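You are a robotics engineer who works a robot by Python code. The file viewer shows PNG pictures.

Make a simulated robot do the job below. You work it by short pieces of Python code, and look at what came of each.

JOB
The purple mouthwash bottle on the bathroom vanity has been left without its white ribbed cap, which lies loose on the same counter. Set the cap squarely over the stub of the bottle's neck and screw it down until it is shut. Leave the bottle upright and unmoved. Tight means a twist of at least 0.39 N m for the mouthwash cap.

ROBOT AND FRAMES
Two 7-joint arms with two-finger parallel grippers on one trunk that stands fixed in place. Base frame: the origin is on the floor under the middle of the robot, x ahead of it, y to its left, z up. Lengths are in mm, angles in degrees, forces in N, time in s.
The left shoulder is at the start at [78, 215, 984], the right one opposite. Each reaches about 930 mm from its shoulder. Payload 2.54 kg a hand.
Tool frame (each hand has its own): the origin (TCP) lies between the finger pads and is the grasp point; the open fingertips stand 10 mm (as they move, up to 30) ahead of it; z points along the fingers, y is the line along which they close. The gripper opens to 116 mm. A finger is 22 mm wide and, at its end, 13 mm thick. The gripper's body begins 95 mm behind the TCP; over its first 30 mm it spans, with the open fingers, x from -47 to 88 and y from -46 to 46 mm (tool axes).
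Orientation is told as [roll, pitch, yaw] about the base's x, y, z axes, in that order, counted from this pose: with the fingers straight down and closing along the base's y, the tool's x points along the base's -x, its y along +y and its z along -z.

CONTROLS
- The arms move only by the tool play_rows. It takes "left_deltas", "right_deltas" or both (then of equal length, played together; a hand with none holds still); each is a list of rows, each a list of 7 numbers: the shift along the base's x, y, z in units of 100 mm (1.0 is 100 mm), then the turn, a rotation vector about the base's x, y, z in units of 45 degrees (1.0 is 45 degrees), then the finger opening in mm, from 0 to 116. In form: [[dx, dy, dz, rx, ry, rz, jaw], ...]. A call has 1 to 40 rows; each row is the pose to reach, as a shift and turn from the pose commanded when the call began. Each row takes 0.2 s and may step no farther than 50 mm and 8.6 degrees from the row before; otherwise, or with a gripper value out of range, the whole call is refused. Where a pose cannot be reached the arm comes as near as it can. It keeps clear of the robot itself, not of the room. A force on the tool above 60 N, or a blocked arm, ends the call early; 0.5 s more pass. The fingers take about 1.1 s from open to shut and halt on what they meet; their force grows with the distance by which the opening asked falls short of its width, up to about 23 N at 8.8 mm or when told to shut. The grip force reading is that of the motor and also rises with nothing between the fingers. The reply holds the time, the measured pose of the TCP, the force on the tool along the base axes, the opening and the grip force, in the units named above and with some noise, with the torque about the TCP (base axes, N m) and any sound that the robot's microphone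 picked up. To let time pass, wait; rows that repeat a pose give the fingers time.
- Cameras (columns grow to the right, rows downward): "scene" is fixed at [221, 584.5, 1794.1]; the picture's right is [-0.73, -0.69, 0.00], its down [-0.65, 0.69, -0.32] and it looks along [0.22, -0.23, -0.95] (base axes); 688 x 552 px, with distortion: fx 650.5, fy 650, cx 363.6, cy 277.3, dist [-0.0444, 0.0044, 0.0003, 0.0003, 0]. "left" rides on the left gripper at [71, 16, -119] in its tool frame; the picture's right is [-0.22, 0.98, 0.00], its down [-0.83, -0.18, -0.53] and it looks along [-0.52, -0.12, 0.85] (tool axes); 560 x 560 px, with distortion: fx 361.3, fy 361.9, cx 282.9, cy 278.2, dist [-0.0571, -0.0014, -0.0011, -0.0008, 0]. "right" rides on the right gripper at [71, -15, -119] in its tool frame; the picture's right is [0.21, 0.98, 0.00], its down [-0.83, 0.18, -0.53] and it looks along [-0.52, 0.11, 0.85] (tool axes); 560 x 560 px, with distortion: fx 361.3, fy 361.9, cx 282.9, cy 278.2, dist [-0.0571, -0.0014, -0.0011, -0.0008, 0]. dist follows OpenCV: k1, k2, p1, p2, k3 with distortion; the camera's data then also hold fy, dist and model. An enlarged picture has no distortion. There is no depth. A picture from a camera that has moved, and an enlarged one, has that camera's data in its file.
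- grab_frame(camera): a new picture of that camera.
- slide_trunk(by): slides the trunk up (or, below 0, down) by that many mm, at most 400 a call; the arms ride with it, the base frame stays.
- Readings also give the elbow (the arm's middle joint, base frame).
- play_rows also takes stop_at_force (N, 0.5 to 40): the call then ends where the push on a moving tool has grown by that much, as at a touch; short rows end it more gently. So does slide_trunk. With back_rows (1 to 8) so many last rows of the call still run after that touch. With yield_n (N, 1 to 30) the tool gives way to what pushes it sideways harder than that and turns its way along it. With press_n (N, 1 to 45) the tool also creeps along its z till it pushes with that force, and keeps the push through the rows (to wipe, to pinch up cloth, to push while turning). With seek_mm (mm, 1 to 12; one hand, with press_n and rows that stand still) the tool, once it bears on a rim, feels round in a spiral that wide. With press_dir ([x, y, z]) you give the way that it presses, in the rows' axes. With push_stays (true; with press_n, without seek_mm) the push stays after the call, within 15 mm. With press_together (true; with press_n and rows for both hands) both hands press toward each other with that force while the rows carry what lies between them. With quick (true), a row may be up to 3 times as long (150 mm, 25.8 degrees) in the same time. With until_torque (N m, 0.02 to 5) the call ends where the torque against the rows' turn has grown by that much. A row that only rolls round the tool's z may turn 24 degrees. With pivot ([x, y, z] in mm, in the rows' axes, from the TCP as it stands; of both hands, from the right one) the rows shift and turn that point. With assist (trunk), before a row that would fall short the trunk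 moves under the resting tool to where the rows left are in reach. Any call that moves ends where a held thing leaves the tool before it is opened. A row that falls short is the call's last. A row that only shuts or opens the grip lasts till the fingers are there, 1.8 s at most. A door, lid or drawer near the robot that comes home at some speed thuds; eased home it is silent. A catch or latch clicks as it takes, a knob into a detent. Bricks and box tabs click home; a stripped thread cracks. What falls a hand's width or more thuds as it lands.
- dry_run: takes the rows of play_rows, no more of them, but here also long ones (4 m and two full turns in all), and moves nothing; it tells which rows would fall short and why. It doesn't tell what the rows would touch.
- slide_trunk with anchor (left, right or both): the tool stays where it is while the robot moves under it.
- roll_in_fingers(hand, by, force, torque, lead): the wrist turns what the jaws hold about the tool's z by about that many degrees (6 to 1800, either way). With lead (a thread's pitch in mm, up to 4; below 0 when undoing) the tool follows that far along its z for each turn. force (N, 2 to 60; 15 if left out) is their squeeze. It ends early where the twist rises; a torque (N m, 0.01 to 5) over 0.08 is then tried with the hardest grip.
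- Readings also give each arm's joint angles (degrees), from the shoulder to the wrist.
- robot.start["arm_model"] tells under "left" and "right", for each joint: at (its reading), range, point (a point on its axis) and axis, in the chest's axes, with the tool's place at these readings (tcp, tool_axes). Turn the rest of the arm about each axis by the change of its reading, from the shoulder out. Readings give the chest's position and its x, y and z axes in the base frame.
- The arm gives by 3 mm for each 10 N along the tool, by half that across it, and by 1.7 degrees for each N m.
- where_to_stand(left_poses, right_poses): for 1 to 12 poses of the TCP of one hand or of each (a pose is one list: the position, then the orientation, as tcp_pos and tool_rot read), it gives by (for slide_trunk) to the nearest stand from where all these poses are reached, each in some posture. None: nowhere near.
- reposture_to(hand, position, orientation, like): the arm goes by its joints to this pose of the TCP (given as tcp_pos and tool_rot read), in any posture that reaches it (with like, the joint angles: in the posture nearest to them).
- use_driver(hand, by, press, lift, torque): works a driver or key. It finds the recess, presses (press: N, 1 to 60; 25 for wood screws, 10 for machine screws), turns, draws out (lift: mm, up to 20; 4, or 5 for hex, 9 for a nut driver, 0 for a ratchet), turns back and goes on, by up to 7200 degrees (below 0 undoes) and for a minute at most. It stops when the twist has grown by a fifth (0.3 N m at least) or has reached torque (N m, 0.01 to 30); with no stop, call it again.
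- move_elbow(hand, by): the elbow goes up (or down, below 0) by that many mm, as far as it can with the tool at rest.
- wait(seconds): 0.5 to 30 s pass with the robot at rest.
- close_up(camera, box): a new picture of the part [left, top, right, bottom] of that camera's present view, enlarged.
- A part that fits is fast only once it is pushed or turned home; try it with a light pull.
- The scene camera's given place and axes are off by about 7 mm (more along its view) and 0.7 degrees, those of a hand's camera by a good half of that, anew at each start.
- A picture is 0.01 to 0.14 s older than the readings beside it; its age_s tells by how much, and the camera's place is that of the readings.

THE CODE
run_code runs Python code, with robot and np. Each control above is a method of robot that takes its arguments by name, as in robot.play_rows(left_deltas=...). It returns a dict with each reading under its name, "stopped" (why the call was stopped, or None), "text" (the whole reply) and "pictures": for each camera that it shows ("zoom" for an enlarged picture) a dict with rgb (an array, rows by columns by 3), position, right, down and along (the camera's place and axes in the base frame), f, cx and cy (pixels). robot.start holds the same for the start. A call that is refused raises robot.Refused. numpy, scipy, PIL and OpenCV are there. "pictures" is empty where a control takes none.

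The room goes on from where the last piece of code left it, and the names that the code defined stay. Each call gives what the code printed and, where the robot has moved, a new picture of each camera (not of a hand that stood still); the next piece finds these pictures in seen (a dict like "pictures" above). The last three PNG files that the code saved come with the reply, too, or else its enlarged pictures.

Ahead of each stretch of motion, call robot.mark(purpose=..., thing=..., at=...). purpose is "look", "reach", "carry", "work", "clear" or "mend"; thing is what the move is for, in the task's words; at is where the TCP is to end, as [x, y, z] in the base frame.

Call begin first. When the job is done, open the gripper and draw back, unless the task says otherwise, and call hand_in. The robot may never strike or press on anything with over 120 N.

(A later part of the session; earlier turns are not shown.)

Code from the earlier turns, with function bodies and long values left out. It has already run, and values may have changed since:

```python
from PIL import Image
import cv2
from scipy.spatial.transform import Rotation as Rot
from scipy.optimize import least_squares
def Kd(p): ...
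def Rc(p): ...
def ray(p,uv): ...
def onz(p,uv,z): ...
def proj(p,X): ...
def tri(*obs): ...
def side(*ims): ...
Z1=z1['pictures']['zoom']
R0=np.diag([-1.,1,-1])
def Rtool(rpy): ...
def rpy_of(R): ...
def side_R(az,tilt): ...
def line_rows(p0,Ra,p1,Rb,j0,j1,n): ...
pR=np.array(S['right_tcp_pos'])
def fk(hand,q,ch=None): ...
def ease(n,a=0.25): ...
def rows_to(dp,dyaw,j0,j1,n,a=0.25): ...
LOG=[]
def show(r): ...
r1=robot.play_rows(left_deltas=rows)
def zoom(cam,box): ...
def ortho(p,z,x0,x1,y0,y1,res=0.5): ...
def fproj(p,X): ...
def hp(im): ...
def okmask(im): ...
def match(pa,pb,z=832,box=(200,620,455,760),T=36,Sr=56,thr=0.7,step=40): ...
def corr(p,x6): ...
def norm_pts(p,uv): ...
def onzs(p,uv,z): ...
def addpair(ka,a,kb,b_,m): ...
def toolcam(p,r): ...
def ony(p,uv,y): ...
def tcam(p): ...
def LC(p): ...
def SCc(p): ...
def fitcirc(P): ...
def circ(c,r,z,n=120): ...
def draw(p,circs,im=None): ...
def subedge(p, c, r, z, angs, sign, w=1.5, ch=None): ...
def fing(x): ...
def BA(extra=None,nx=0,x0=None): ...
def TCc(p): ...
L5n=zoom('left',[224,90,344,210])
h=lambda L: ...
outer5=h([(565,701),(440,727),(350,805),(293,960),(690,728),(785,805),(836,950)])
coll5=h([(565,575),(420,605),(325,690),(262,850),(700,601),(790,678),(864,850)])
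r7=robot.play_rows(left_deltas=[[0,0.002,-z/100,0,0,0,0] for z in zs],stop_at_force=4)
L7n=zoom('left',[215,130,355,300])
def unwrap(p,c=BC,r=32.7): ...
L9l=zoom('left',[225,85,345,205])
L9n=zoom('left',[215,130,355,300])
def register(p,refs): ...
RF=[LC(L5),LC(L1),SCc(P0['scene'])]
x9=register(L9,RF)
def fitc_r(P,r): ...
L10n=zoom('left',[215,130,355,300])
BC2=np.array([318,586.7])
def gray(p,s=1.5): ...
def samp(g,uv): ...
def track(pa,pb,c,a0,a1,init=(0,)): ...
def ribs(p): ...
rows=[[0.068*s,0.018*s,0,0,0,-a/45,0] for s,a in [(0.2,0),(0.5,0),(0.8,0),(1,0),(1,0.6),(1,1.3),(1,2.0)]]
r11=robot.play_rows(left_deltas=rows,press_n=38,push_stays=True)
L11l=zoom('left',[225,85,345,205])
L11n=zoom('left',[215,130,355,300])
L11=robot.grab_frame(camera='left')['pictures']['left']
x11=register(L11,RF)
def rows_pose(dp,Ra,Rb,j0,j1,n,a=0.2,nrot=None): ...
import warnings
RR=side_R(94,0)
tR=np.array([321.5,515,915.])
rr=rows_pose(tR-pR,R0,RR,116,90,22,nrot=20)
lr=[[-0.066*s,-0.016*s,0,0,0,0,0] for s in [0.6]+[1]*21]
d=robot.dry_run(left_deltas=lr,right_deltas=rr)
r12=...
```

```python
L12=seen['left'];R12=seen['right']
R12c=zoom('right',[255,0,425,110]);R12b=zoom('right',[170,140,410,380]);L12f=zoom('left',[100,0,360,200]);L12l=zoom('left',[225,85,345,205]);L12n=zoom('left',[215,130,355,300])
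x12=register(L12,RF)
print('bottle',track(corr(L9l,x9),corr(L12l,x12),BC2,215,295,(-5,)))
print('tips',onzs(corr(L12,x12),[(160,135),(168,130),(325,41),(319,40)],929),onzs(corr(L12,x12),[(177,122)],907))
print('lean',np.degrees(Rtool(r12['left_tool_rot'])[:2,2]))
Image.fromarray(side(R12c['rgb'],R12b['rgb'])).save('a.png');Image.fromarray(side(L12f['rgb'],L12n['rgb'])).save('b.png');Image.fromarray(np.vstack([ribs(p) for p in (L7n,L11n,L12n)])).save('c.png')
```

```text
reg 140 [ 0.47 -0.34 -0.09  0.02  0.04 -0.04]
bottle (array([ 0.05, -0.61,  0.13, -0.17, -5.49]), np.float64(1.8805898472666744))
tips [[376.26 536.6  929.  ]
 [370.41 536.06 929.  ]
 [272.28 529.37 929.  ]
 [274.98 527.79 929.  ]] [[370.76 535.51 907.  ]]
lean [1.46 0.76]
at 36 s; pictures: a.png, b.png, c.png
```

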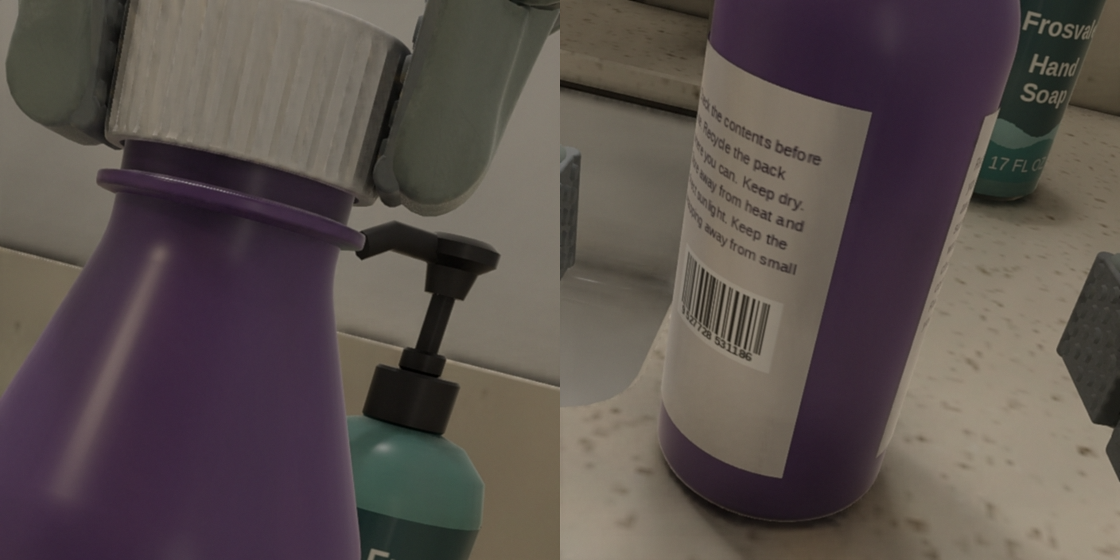

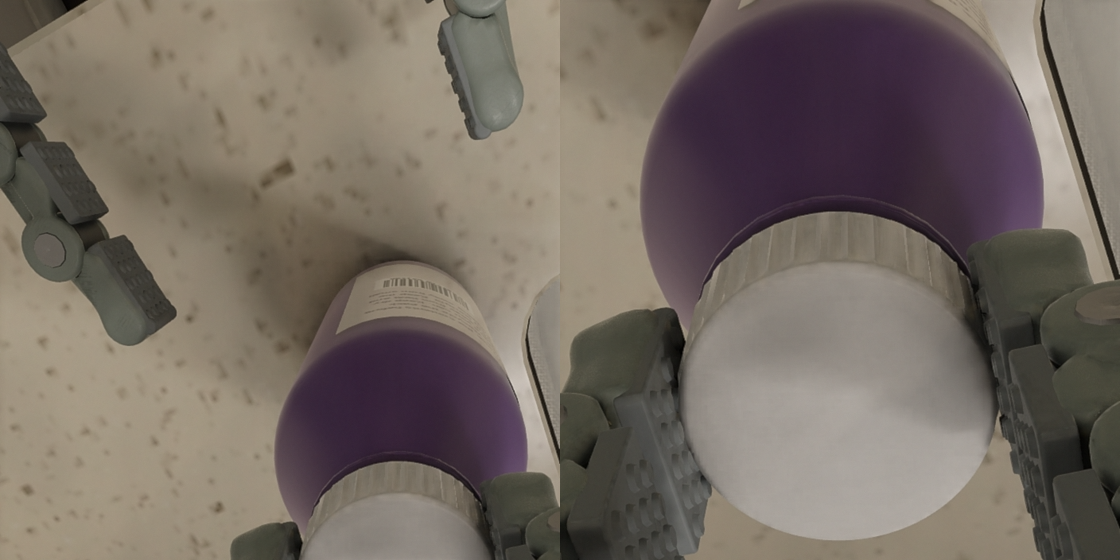

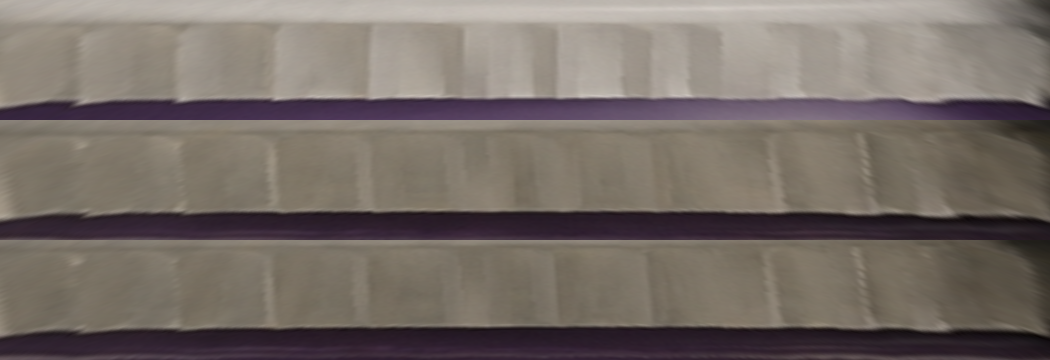

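```python
zs=[3,8,13,17,19,20,20,20,20,20,19.5,19]
sx=np.r_[0,0,0,0,ease(8,0.35)]
lr=[[0.04*s,-0.425*s,z/100,0,0,30*s/45,0] for s,z in zip(map(float,sx),zs)]
d=robot.dry_run(left_deltas=lr);print(d['text'])
if d['text'].startswith('every'):
    robot.mark(purpose='mend',thing='purple mouthwash bottle',at=[322,542,1031])
    r13=robot.play_rows(left_deltas=lr);LOG.append(r13);print(r13['text'])
    def state(r,init):
        Ll=zoom('left',[225,85,345,205]);Lf=robot.grab_frame(camera='left')['pictures']['left'];xx=register(Lf,RF)
        c=np.array(r['left_tcp_pos'][:2]);pb=corr(Ll,xx);pb['position']=pb['position']-np.r_[c-BC2,r['left_tcp_pos'][2]-1030.3]
        x,cost=track(corr(L9l,x9),pb,BC2,215,295,init)
        print('bottle base',c+x[:2],'tilt',x[2:4],'yaw from start',round(x[4]-24.7,1),'cost',round(cost,2),'tool lean',np.degrees(Rtool(r['left_tool_rot'])[:2,2]))
        return Ll,Lf,xx
    L13l,L13,x13=state(r13,(20,24,28))
```

```text
every row is in reach
time: 38.9
left_tcp_pos: [321.5, 544.4, 1031.4]
left_tool_rot: [-0.3, -0.1, 109.7]
left_wrist_force: [0.1, 0.5, -4.1]
left_wrist_torque: [0.0, -0.01, -0.01]
left_gripper_width: 36.9
left_finger_force: 22.2
left_joint angles: [25.5, 133.2, -18.8, 94.4, -50.4, 98.2, -79.9]
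left_elbow: [-3.7, 476.7, 1203.4]
right_tcp_pos: [322.5, 515.1, 915.1]
right_tool_rot: [121.7, 89.8, 35.8]
right_wrist_force: [0.2, 0.9, 0.5]
right_wrist_torque: [-0.01, 0.01, -0.05]
right_gripper_width: 92.1
right_finger_force: 0.0
right_joint angles: [80.0, -23.5, -93.5, 77.2, 157.9, 7.1, 103.0]
right_elbow: [388.6, -57.7, 930.9]
left joints allow a turn about the tool's z of: [100.0, -260.0]
trunk travel left (down, up): [-220.0, 69.0]
chest position: [48.5, -0.1, 983.6]
chest axes: [[1.0, 0.0, -0.0002], [0.0, 1.0, -0.0001], [0.0002, 0.0001, 1.0]]
reg 190 [ 0.44 -0.52  0.8   0.06 -0.05 -0.03]
bottle base [322.34 541.82] tilt [-0.86  0.22] yaw from start -0.4 cost 6.15 tool lean [0.25 0.2 ]
at 39 s; pictures: scene, right, left, 119_zoom.png
```

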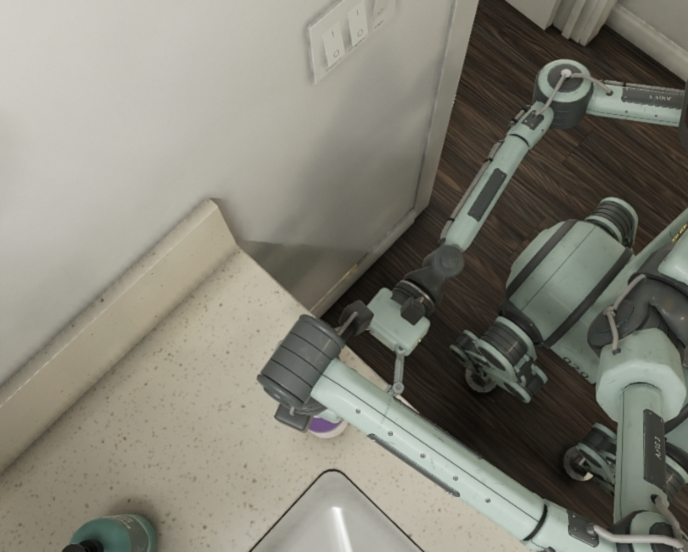

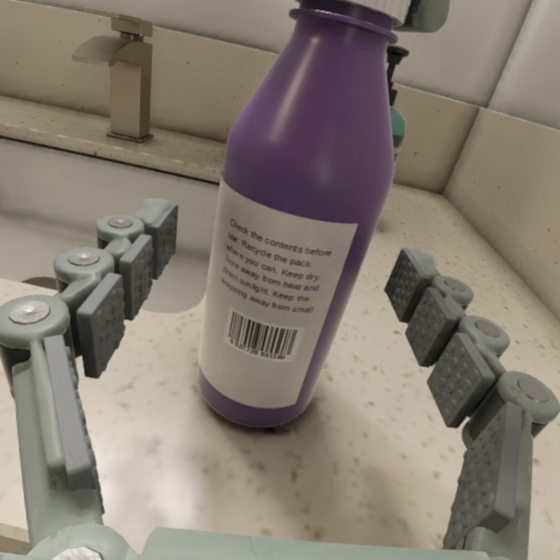

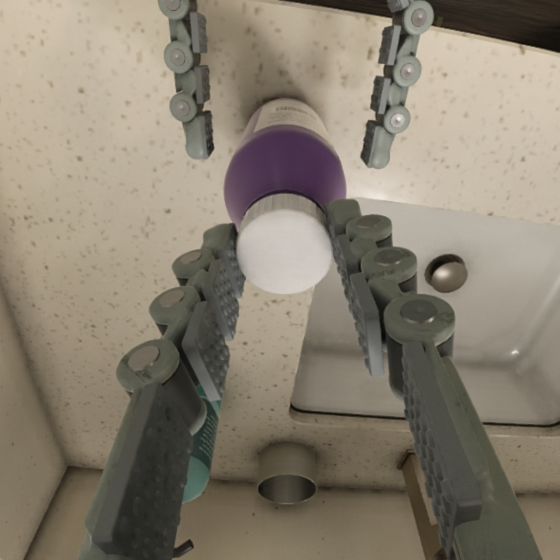

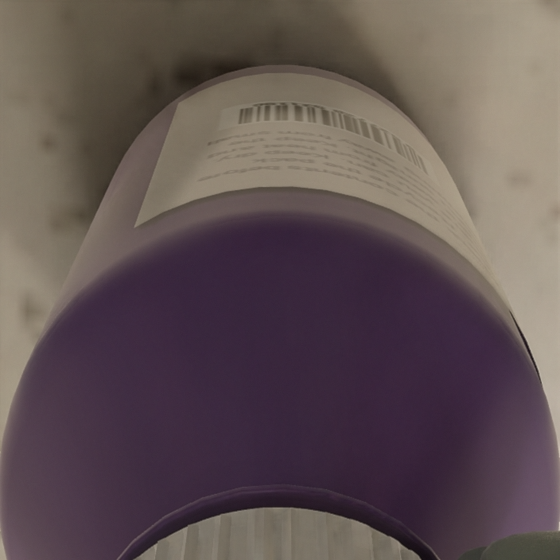

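```python
Fa=zoom('left',[160,90,254,184]);Fb=zoom('left',[330,95,424,189])
Image.fromarray(side(Fa['rgb'],Fb['rgb'])).save('a.png')
pp=corr(L13,x13)
print(onzs(pp,[(206,158),(368,167)],926),onzs(pp,[(214,150),(361,160)],904))
```

```text
[[371.02 540.33 926.  ]
 [272.09 533.25 926.  ]] [[369.78 540.53 904.  ]
 [272.04 534.68 904.  ]]
at 39 s; pictures: a.png
```

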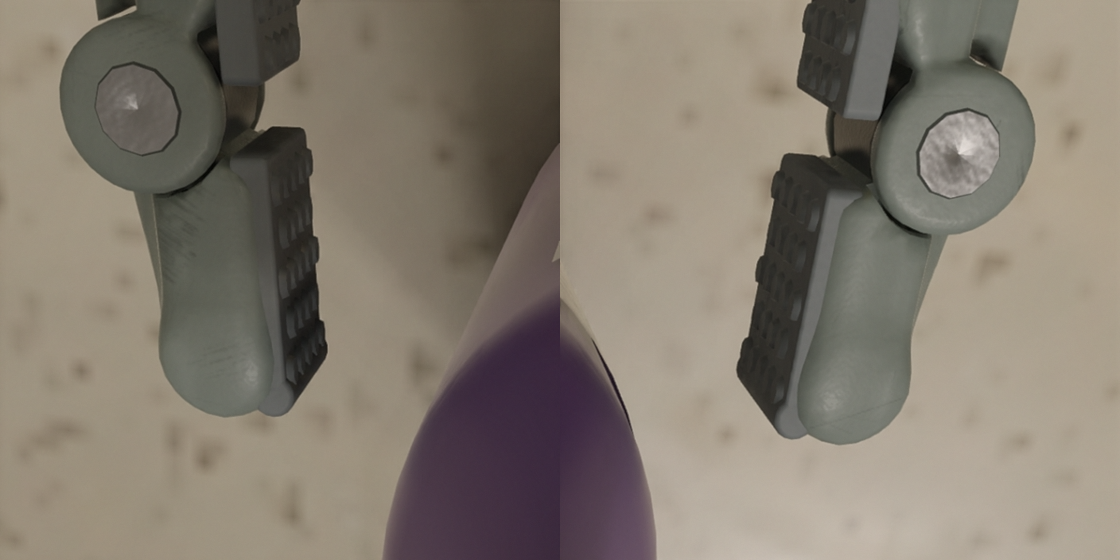

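```python
robot.mark(purpose='mend',thing='purple mouthwash bottle',at=[321.4,540.4,1030])
lr=[[-0.001,-0.025,-0.003,0.45/45,0,0,0],[-0.001,-0.04,-0.015,0.7/45,0,0,0],[0.002,-0.04,-0.042,0.7/45,0,0,0]]
r14=robot.play_rows(left_deltas=lr);show(r14)
robot.mark(purpose='reach',thing='purple mouthwash bottle',at=[322.5,515,915])
r15=robot.play_rows(right_deltas=[[0,0,0,0,0,0,50]]);LOG.append(r15);print(r15['text'])
L15l,L15,x15=state(r15,(20,24,28))
L15f=zoom('left',[180,50,400,270])
Image.fromarray(L15f['rgb']).save('a.png')
```

```text
time: 39.8
left_tcp_pos: [323.0, 540.4, 1030.1]
left_tool_rot: [-0.6, -0.8, 109.6]
left_wrist_force: [-1.7, -0.3, 2.7]
left_wrist_torque: [0.07, 0.12, 0.03]
left_gripper_width: 36.9
left_finger_force: 22.4
left_joint angles: [25.5, 133.6, -18.4, 95.7, -50.7, 97.6, -78.9]
left_elbow: [-5.9, 472.6, 1206.1]
left joints allow a turn about the tool's z of: [100.0, -260.0]
trunk travel left (down, up): [-220.0, 69.0]
chest position: [48.2, -0.5, 983.7]
stopped: None
time: 40.8
left_tcp_pos: [322.6, 540.6, 1030.0]
left_tool_rot: [-0.5, -0.8, 109.6]
left_wrist_force: [-2.5, -0.1, 2.8]
left_mean force: [-1.69, -0.07, 3.04]
left_wrist_torque: [-0.01, 0.1, 0.04]
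left_gripper_width: 36.9
left_finger_force: 22.4
left_joint angles: [25.5, 133.6, -18.5, 95.6, -50.7, 97.7, -79.0]
left_elbow: [-8.3, 473.8, 1207.8]
right_tcp_pos: [325.8, 513.2, 916.4]
right_tool_rot: [131.2, 89.7, 45.0]
right_wrist_force: [2.1, 0.4, 2.8]
right_mean force: [1.12, 0.05, 0.59]
right_wrist_torque: [0.0, -0.02, -0.06]
right_gripper_width: 64.6
right_finger_force: 22.8
right_joint angles: [80.0, -23.4, -93.5, 77.2, 157.8, 7.4, 103.0]
right_elbow: [386.5, -58.6, 927.3]
right joints allow a turn about the tool's z of: [70.0, -270.0]
trunk travel left (down, up): [-220.0, 69.0]
chest position: [48.2, -0.5, 983.6]
chest axes: [[1.0, 0.0, 0.0003], [0.0, 1.0, 0.0005], [-0.0003, -0.0005, 1.0]]
reg 205 [ 1.59 -1.01 -0.02 -0.02  0.02 -0.13]
bottle base [322.32 540.23] tilt [-0.07  0.2 ] yaw from start -0.5 cost 7.66 tool lean [0.2  0.92]
at 41 s; pictures: scene, right, left, a.png
```

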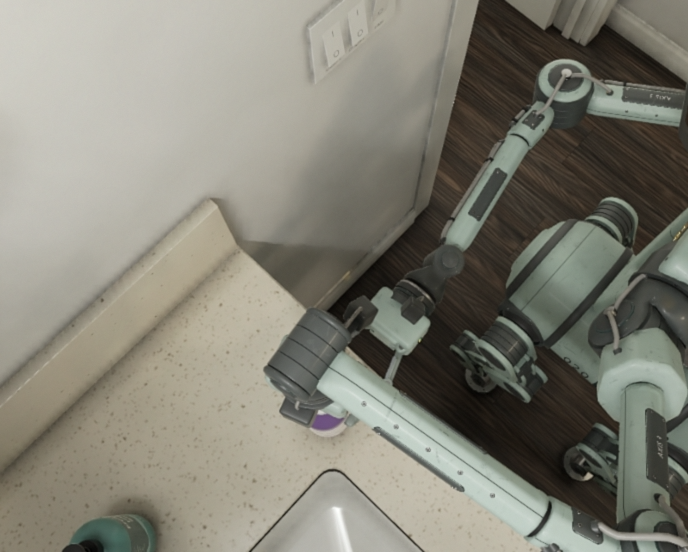

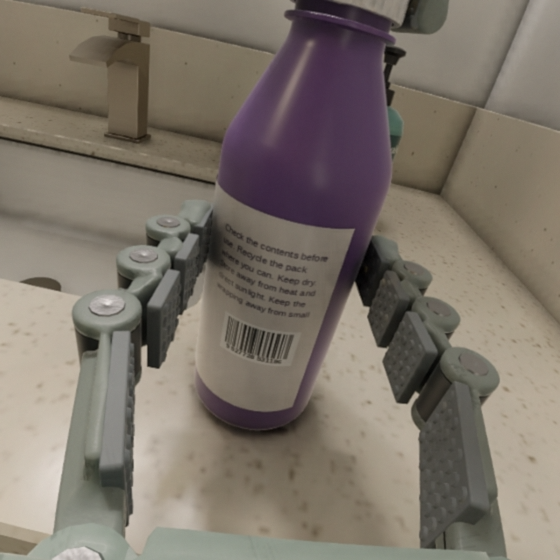

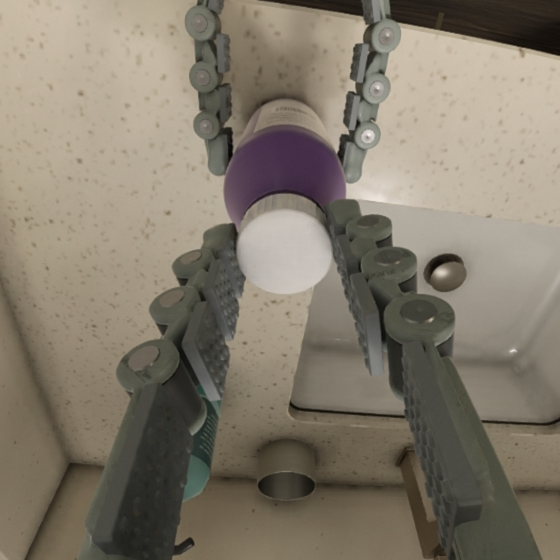

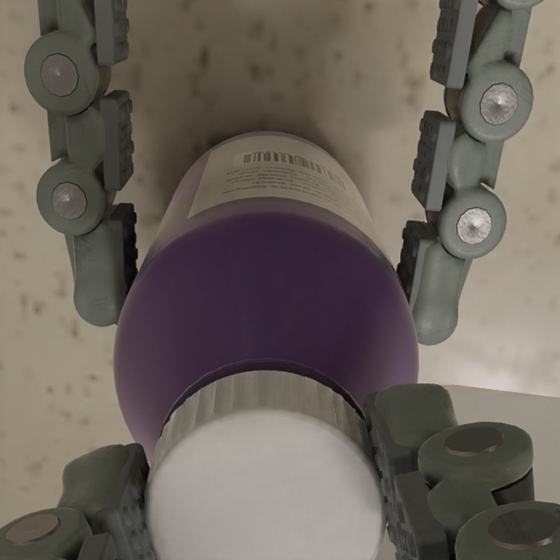

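```python
R15=seen['right']
robot.mark(purpose='work',thing='white ribbed cap',at=[322.5,540.5,1030])
r16=robot.play_rows(left_deltas=[[0,0,-0.00008*a,0,0,-a/45,0] for a in range(2,27,2)],until_torque=0.5);LOG.append(r16);print(r16['text'])
L16l,L16,x16=state(r16,(0,5,10,15,20,24))
L16n=zoom('left',[215,130,355,300])
Image.fromarray(np.vstack([ribs(p) for p in (L12n,L16n)])).save('a.png')
```

```text
time: 44.0
left_tcp_pos: [321.8, 540.9, 1030.8]
left_tool_rot: [-0.3, -0.5, 98.2]
left_wrist_force: [-1.6, -1.3, -0.5]
left_wrist_torque: [-0.08, 0.04, 0.03]
left_gripper_width: 36.9
left_finger_force: 22.6
left_joint angles: [26.8, 131.0, -17.1, 95.4, -52.6, 99.9, -88.8]
left_elbow: [-4.3, 483.3, 1195.0]
right_tcp_pos: [322.5, 513.7, 917.5]
right_tool_rot: [154.5, 89.6, 67.5]
right_wrist_force: [0.6, 1.4, 3.5]
right_wrist_torque: [-0.05, 0.08, -0.1]
right_gripper_width: 64.6
right_finger_force: 23.1
right_joint angles: [80.2, -23.5, -93.9, 77.8, 158.1, 9.1, 103.1]
right_elbow: [384.9, -55.7, 930.5]
left joints allow a turn about the tool's z of: [90.0, -270.0]
trunk travel left (down, up): [-220.0, 69.0]
chest position: [48.3, -0.4, 983.5]
chest axes: [[1.0, 0.0, 0.0002], [0.0, 1.0, 0.0003], [-0.0002, -0.0003, 1.0]]
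stopped in row 7 (left hand): the torque grew by the amount asked; the commanded pose is now the measured one
reg 194 [ 0.71 -1.21  0.33 -0.    0.1  -0.07]
bottle base [321.87 540.76] tilt [0.04 0.28] yaw from start -1.3 cost 12.38 tool lean [0.23 0.54]
at 44 s; pictures: scene, right, left, a.png
```

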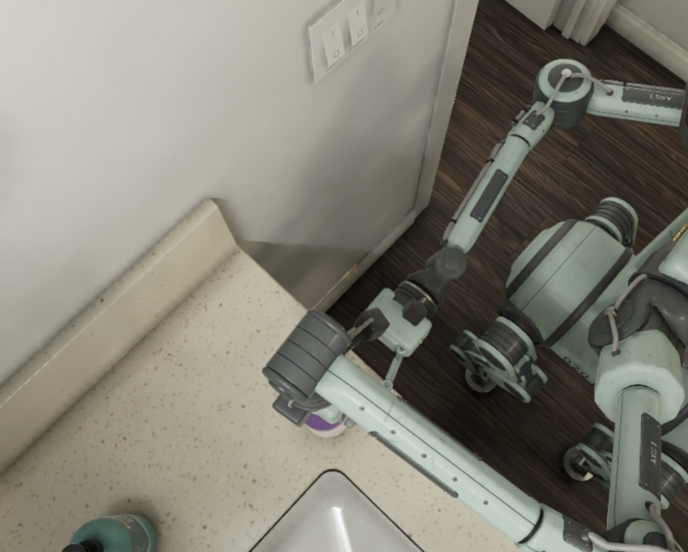

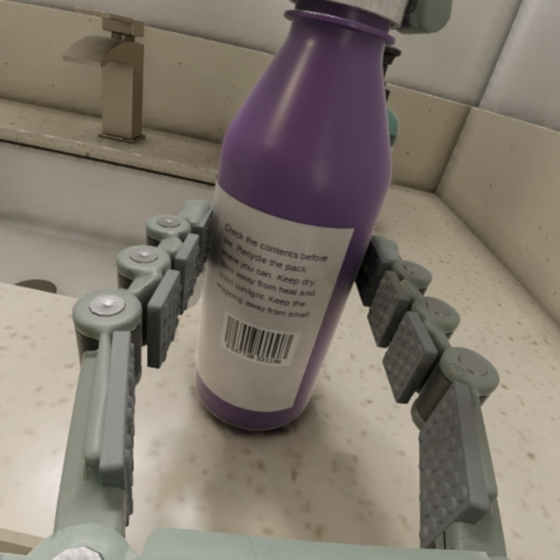

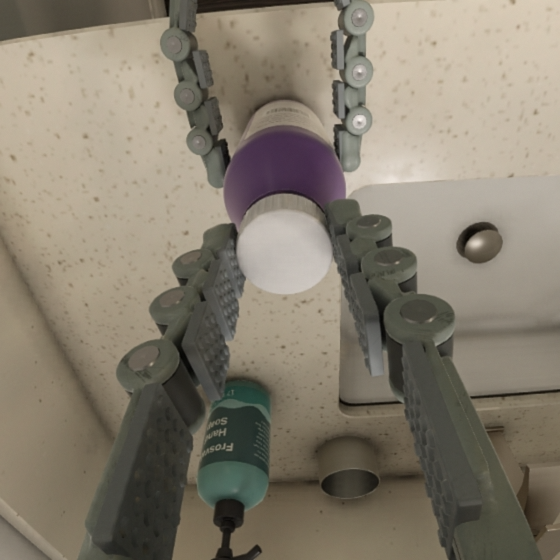

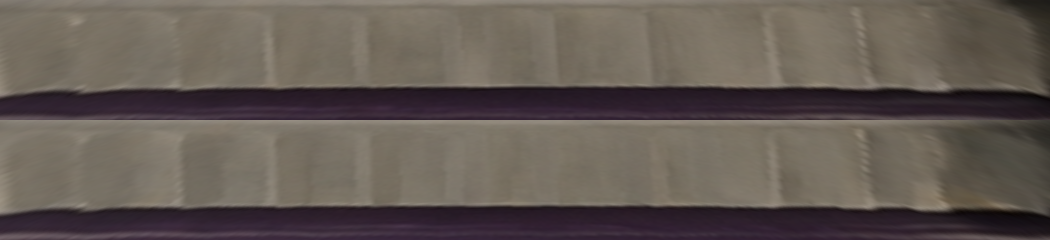

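```python
R16c=zoom('right',[265,0,455,90])
robot.mark(purpose='clear',thing='purple mouthwash bottle',at=[331,385,925])
r17=robot.play_rows(right_deltas=[[0,0,0,0,0,0,92]]);print(r17['right_gripper_width'],r17['left_wrist_force'],r17['stopped'])
zs=[2.5,5.5,6.5,6.5,6.5,6.5,6.5,6,5,4]
sx=np.r_[0,ease(9,0.35)]
lr=[[-0.028*s,0.475*s,z/100,0,0,1.3*s/45,0] for s,z in zip(map(float,sx),zs)]
rr=rows_to([9,-130,8],0,92,92,10,0.35)
d=robot.dry_run(left_deltas=lr,right_deltas=rr);print(d['text'])
if d['text'].startswith('every') and r17['right_gripper_width']>85:
    robot.mark(purpose='carry',thing='purple mouthwash bottle',at=[319.4,588.4,1030])
    r18=robot.play_rows(left_deltas=lr,right_deltas=rr);LOG.append(r18);print(r18['text'])
    L18l,L18,x18=state(r18,(20,24,28))
Image.fromarray(R16c['rgb']).save('a.png')
```

```text
92.0 [-1.1, -1.1, -0.1] None
every row is in reach
time: 47.4
left_tcp_pos: [320.4, 589.1, 1033.9]
left_tool_rot: [-0.1, -0.6, 99.7]
left_wrist_force: [-0.4, 0.3, -4.0]
left_wrist_torque: [0.02, -0.03, 0.0]
left_gripper_width: 36.9
left_finger_force: 22.4
left_joint angles: [25.1, 129.1, -18.5, 87.3, -55.6, 101.7, -94.4]
left_elbow: [1.3, 489.3, 1184.7]
right_tcp_pos: [334.0, 385.4, 923.2]
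right_tool_rot: [154.4, 89.8, 67.3]
right_wrist_force: [-0.8, -0.1, 1.1]
right_wrist_torque: [0.0, -0.03, -0.02]
right_gripper_width: 92.0
right_finger_force: 0.2
right_joint angles: [88.3, -2.9, -98.7, 104.1, 147.1, 16.5, 120.0]
right_elbow: [424.7, -179.5, 969.9]
left joints allow a turn about the tool's z of: [80.0, -280.0]
right joints allow a turn about the tool's z of: [70.0, -150.0]
trunk travel left (down, up): [-220.0, 69.0]
chest position: [48.5, -0.1, 983.7]
chest axes: [[1.0, 0.0, -0.0002], [0.0, 1.0, -0.0002], [0.0002, 0.0002, 1.0]]
reg 211 [ 0.73 -0.51 -0.42  0.05  0.07 -0.09]
bottle base [318.72 588.56] tilt [0.07 0.55] yaw from start 0.1 cost 7.65 tool lean [-0.    0.61]
at 47 s; pictures: scene, right, left, a.png
```

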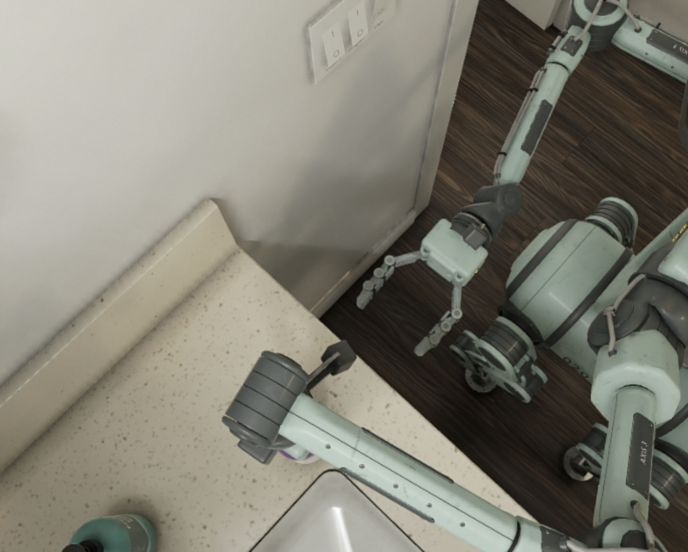

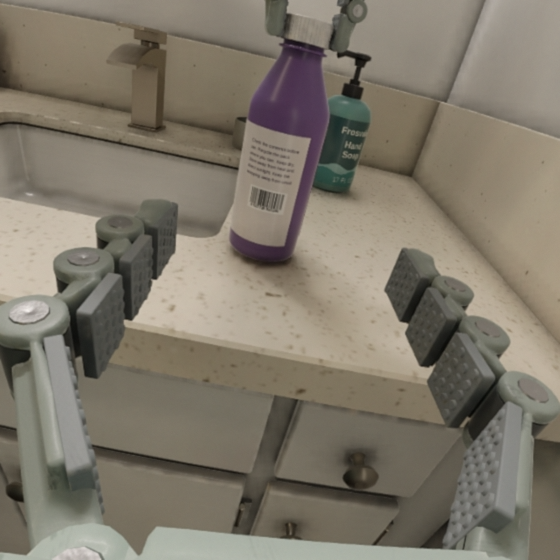

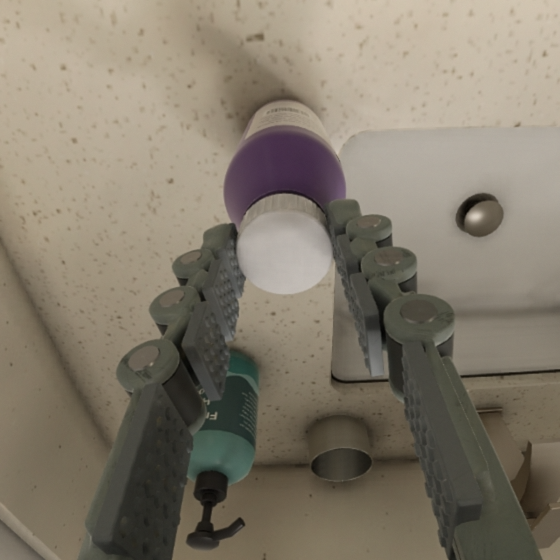

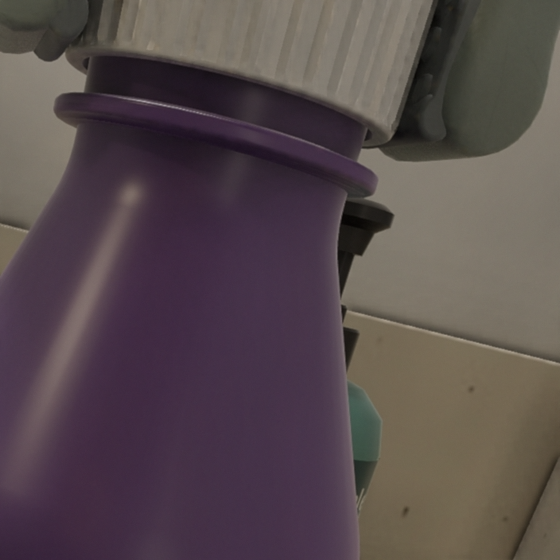

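```python
robot.mark(purpose='carry',thing='purple mouthwash bottle',at=[319.4,588.4,1030.3])
lr=[[-0.004,-0.002,-0.018,0,-0.3/45,0,0],[-0.005,-0.002,-0.04,0,-0.35/45,0,0],[-0.005,-0.002,-0.057,0,-0.35/45,0,0]]
r19=robot.play_rows(left_deltas=lr);print(r19['left_tcp_pos'],r19['left_wrist_force'],r19['stopped'])
if r19['left_wrist_force'][2]>-2.2:
    robot.mark(purpose='clear',thing='white ribbed cap',at=[370,480,1105])
    r20=robot.play_rows(left_deltas=[[0,0,0,0,0,0,75]]);print(r20['left_gripper_width'],r20['left_wrist_force'])
    B=np.array([[0,0,0],[0,0,55],[5,-15,75],[50,-108,75.]])
    P=np.array([(1-t)**3*B[0]+3*t*(1-t)**2*B[1]+3*t*t*(1-t)*B[2]+t**3*B[3] for t in ease(10,0.3)])
    lr=[[*map(float,p/100),0,0,0,75] for p in P]
    d=robot.dry_run(left_deltas=lr);print(d['text'])
    if d['text'].startswith('every') and r20['left_gripper_width']>65:
        r21=robot.play_rows(left_deltas=lr);LOG.append(r21);print(r21['text'])
        Zf=zoom('scene',[250,385,350,485]);Rf=zoom('right',[160,0,440,280]);Rg=zoom('right',[260,0,356,96])
        Image.fromarray(side(Z1['rgb'],Zf['rgb'])).save('a.png');Image.fromarray(side(Rf['rgb'],Rg['rgb'])).save('b.png')
print([k for r in LOG for k in r if 'sound' in k.lower() or 'heard' in k.lower()])
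```

```text
[318.8, 589.0, 1030.8] [1.2, -0.4, 4.2] None
74.6 [0.0, -0.7, 0.1]
every row is in reach
time: 52.1
left_tcp_pos: [368.7, 480.4, 1103.5]
left_tool_rot: [-0.9, -0.5, 99.7]
left_wrist_force: [0.1, 1.1, 0.7]
left_wrist_torque: [0.01, -0.02, -0.03]
left_gripper_width: 74.6
left_finger_force: 0.1
left_joint angles: [12.5, 138.7, -1.5, 87.0, -42.6, 103.1, -83.6]
left_elbow: [40.3, 445.3, 1245.8]
right_tcp_pos: [333.9, 385.4, 923.3]
right_tool_rot: [153.8, 89.7, 66.6]
right_wrist_force: [0.2, 0.6, -0.3]
right_wrist_torque: [0.01, 0.0, 0.02]
right_gripper_width: 92.0
right_finger_force: 0.1
right_joint angles: [88.4, -2.9, -98.7, 104.0, 147.1, 16.5, 120.0]
right_elbow: [424.7, -179.5, 969.9]
left joints allow a turn about the tool's z of: [100.0, -260.0]
trunk travel left (down, up): [-220.0, 69.0]
chest position: [48.4, -0.1, 983.4]
chest axes: [[1.0, 0.0, 0.0001], [0.0, 1.0, -0.0001], [-0.0001, 0.0001, 1.0]]
[]
at 52 s; pictures: scene, left, a.png, b.png
```

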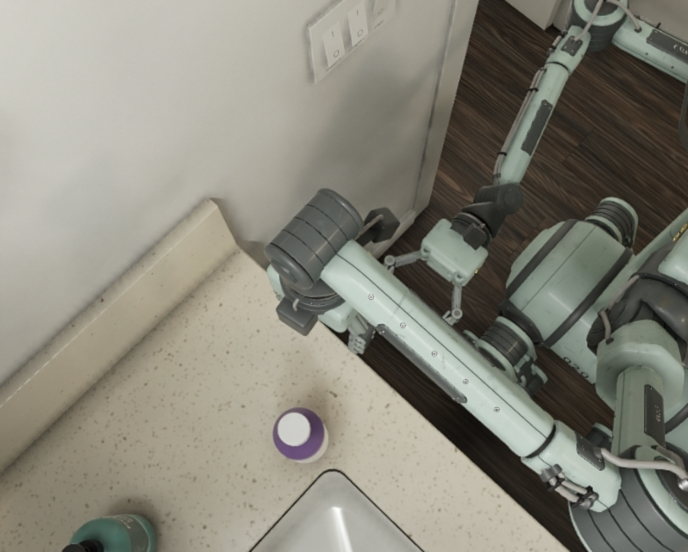

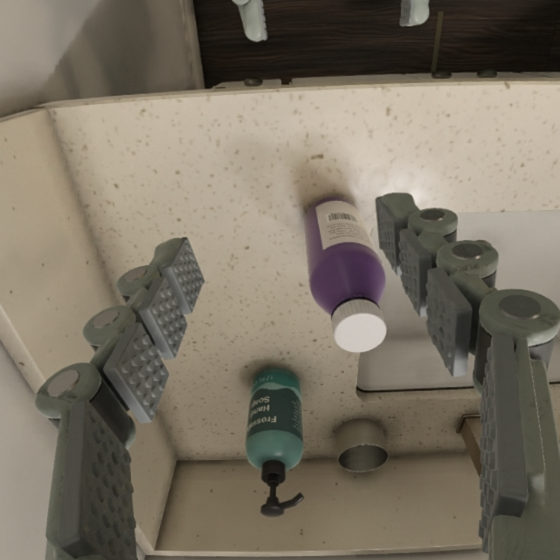

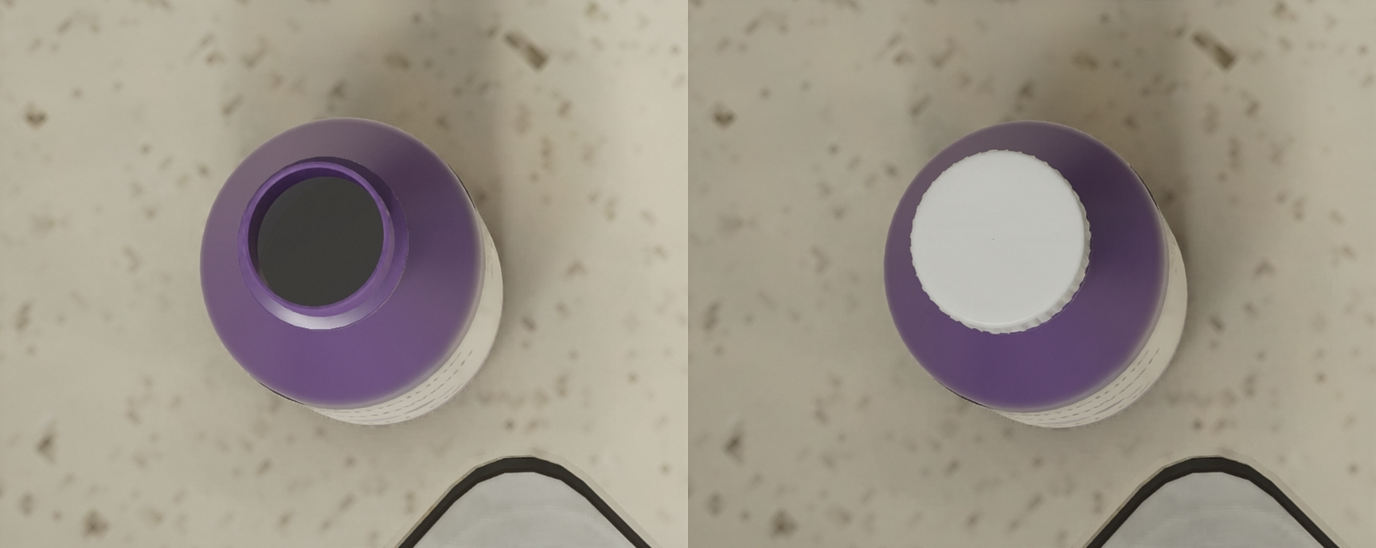

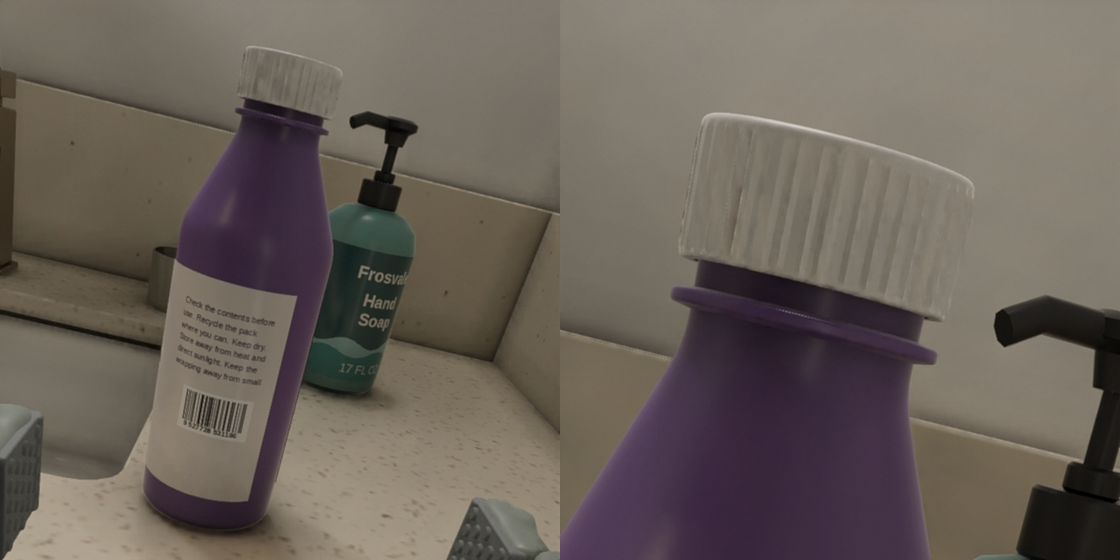

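```python
def fit3(p,pts,r,c0,z0):
    def f(x):
        uv=fproj(p,circ(x[:2],r,x[2],1440));return [np.min(np.linalg.norm(uv-q,axis=1)) for q in np.array(pts,float)]
    return least_squares(f,[*c0,z0]).x
o=np.array(Rg['position']);nrm=np.r_[np.array([319.4,589.3])-o[:2],0];D=np.linalg.norm(nrm);nrm/=D
def onax(uv):
    v=ray(Rg,uv);return o+v*D/(v@nrm)
for nm,a,b_ in [('cap top',(143,115),(413,183)),('cap bottom',(119,255),(389,320)),('collar mid',(111,293),(377,357))]:
    A,Bb=onax(a),onax(b_);print(nm,A,Bb,'width',round(np.linalg.norm(A-Bb),1),'mid',(A+Bb)/2)
for z in (1022,1024,1026): print('rim',z,fitcirc(onzs(LC(L5n),outer5,z)))
print('collar',fitcirc(onzs(LC(L5n),coll5,1008)))
def purp(p):
    f=p['rgb'].astype(float);m=((f[...,2]>f[...,1]+8)&(f[...,0]>f[...,1]+5)).astype(np.uint8)
    c=max(cv2.findContours(m,cv2.RETR_EXTERNAL,cv2.CHAIN_APPROX_NONE)[0],key=len);return cv2.fitEllipse(cv2.convexHull(c))[0]
print('shift of bottle',onz(SCc(Zf),purp(Zf),965)-onz(SCc(Z1),purp(Z1),965))
```

```text
cap top [ 302.06  589.07 1017.8 ] [ 339.78  589.57 1018.41] width 37.7 mid [ 320.92  589.32 1018.1 ]
cap bottom [ 302.24  589.07 1001.7 ] [ 341.06  589.59 1002.49] width 38.8 mid [ 321.65  589.33 1002.09]
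collar mid [302.09 589.07 997.1 ] [340.66 589.58 997.84] width 38.6 mid [321.37 589.33 997.47]
rim 1022 (array([320.06, 587.32]), np.float64(16.022833126994))
rim 1024 (array([319.77, 587.95]), np.float64(15.852924920047396))
rim 1026 (array([319.49, 588.59]), np.float64(15.683016713074164))
collar (array([319.62, 588.2 ]), np.float64(18.783677878133613))
shift of bottle [0.12 1.19 0.  ]
at 52 s; pictures: none, as the robot has not moved
```

Request:
hand_in()

```text
Handed in.
```

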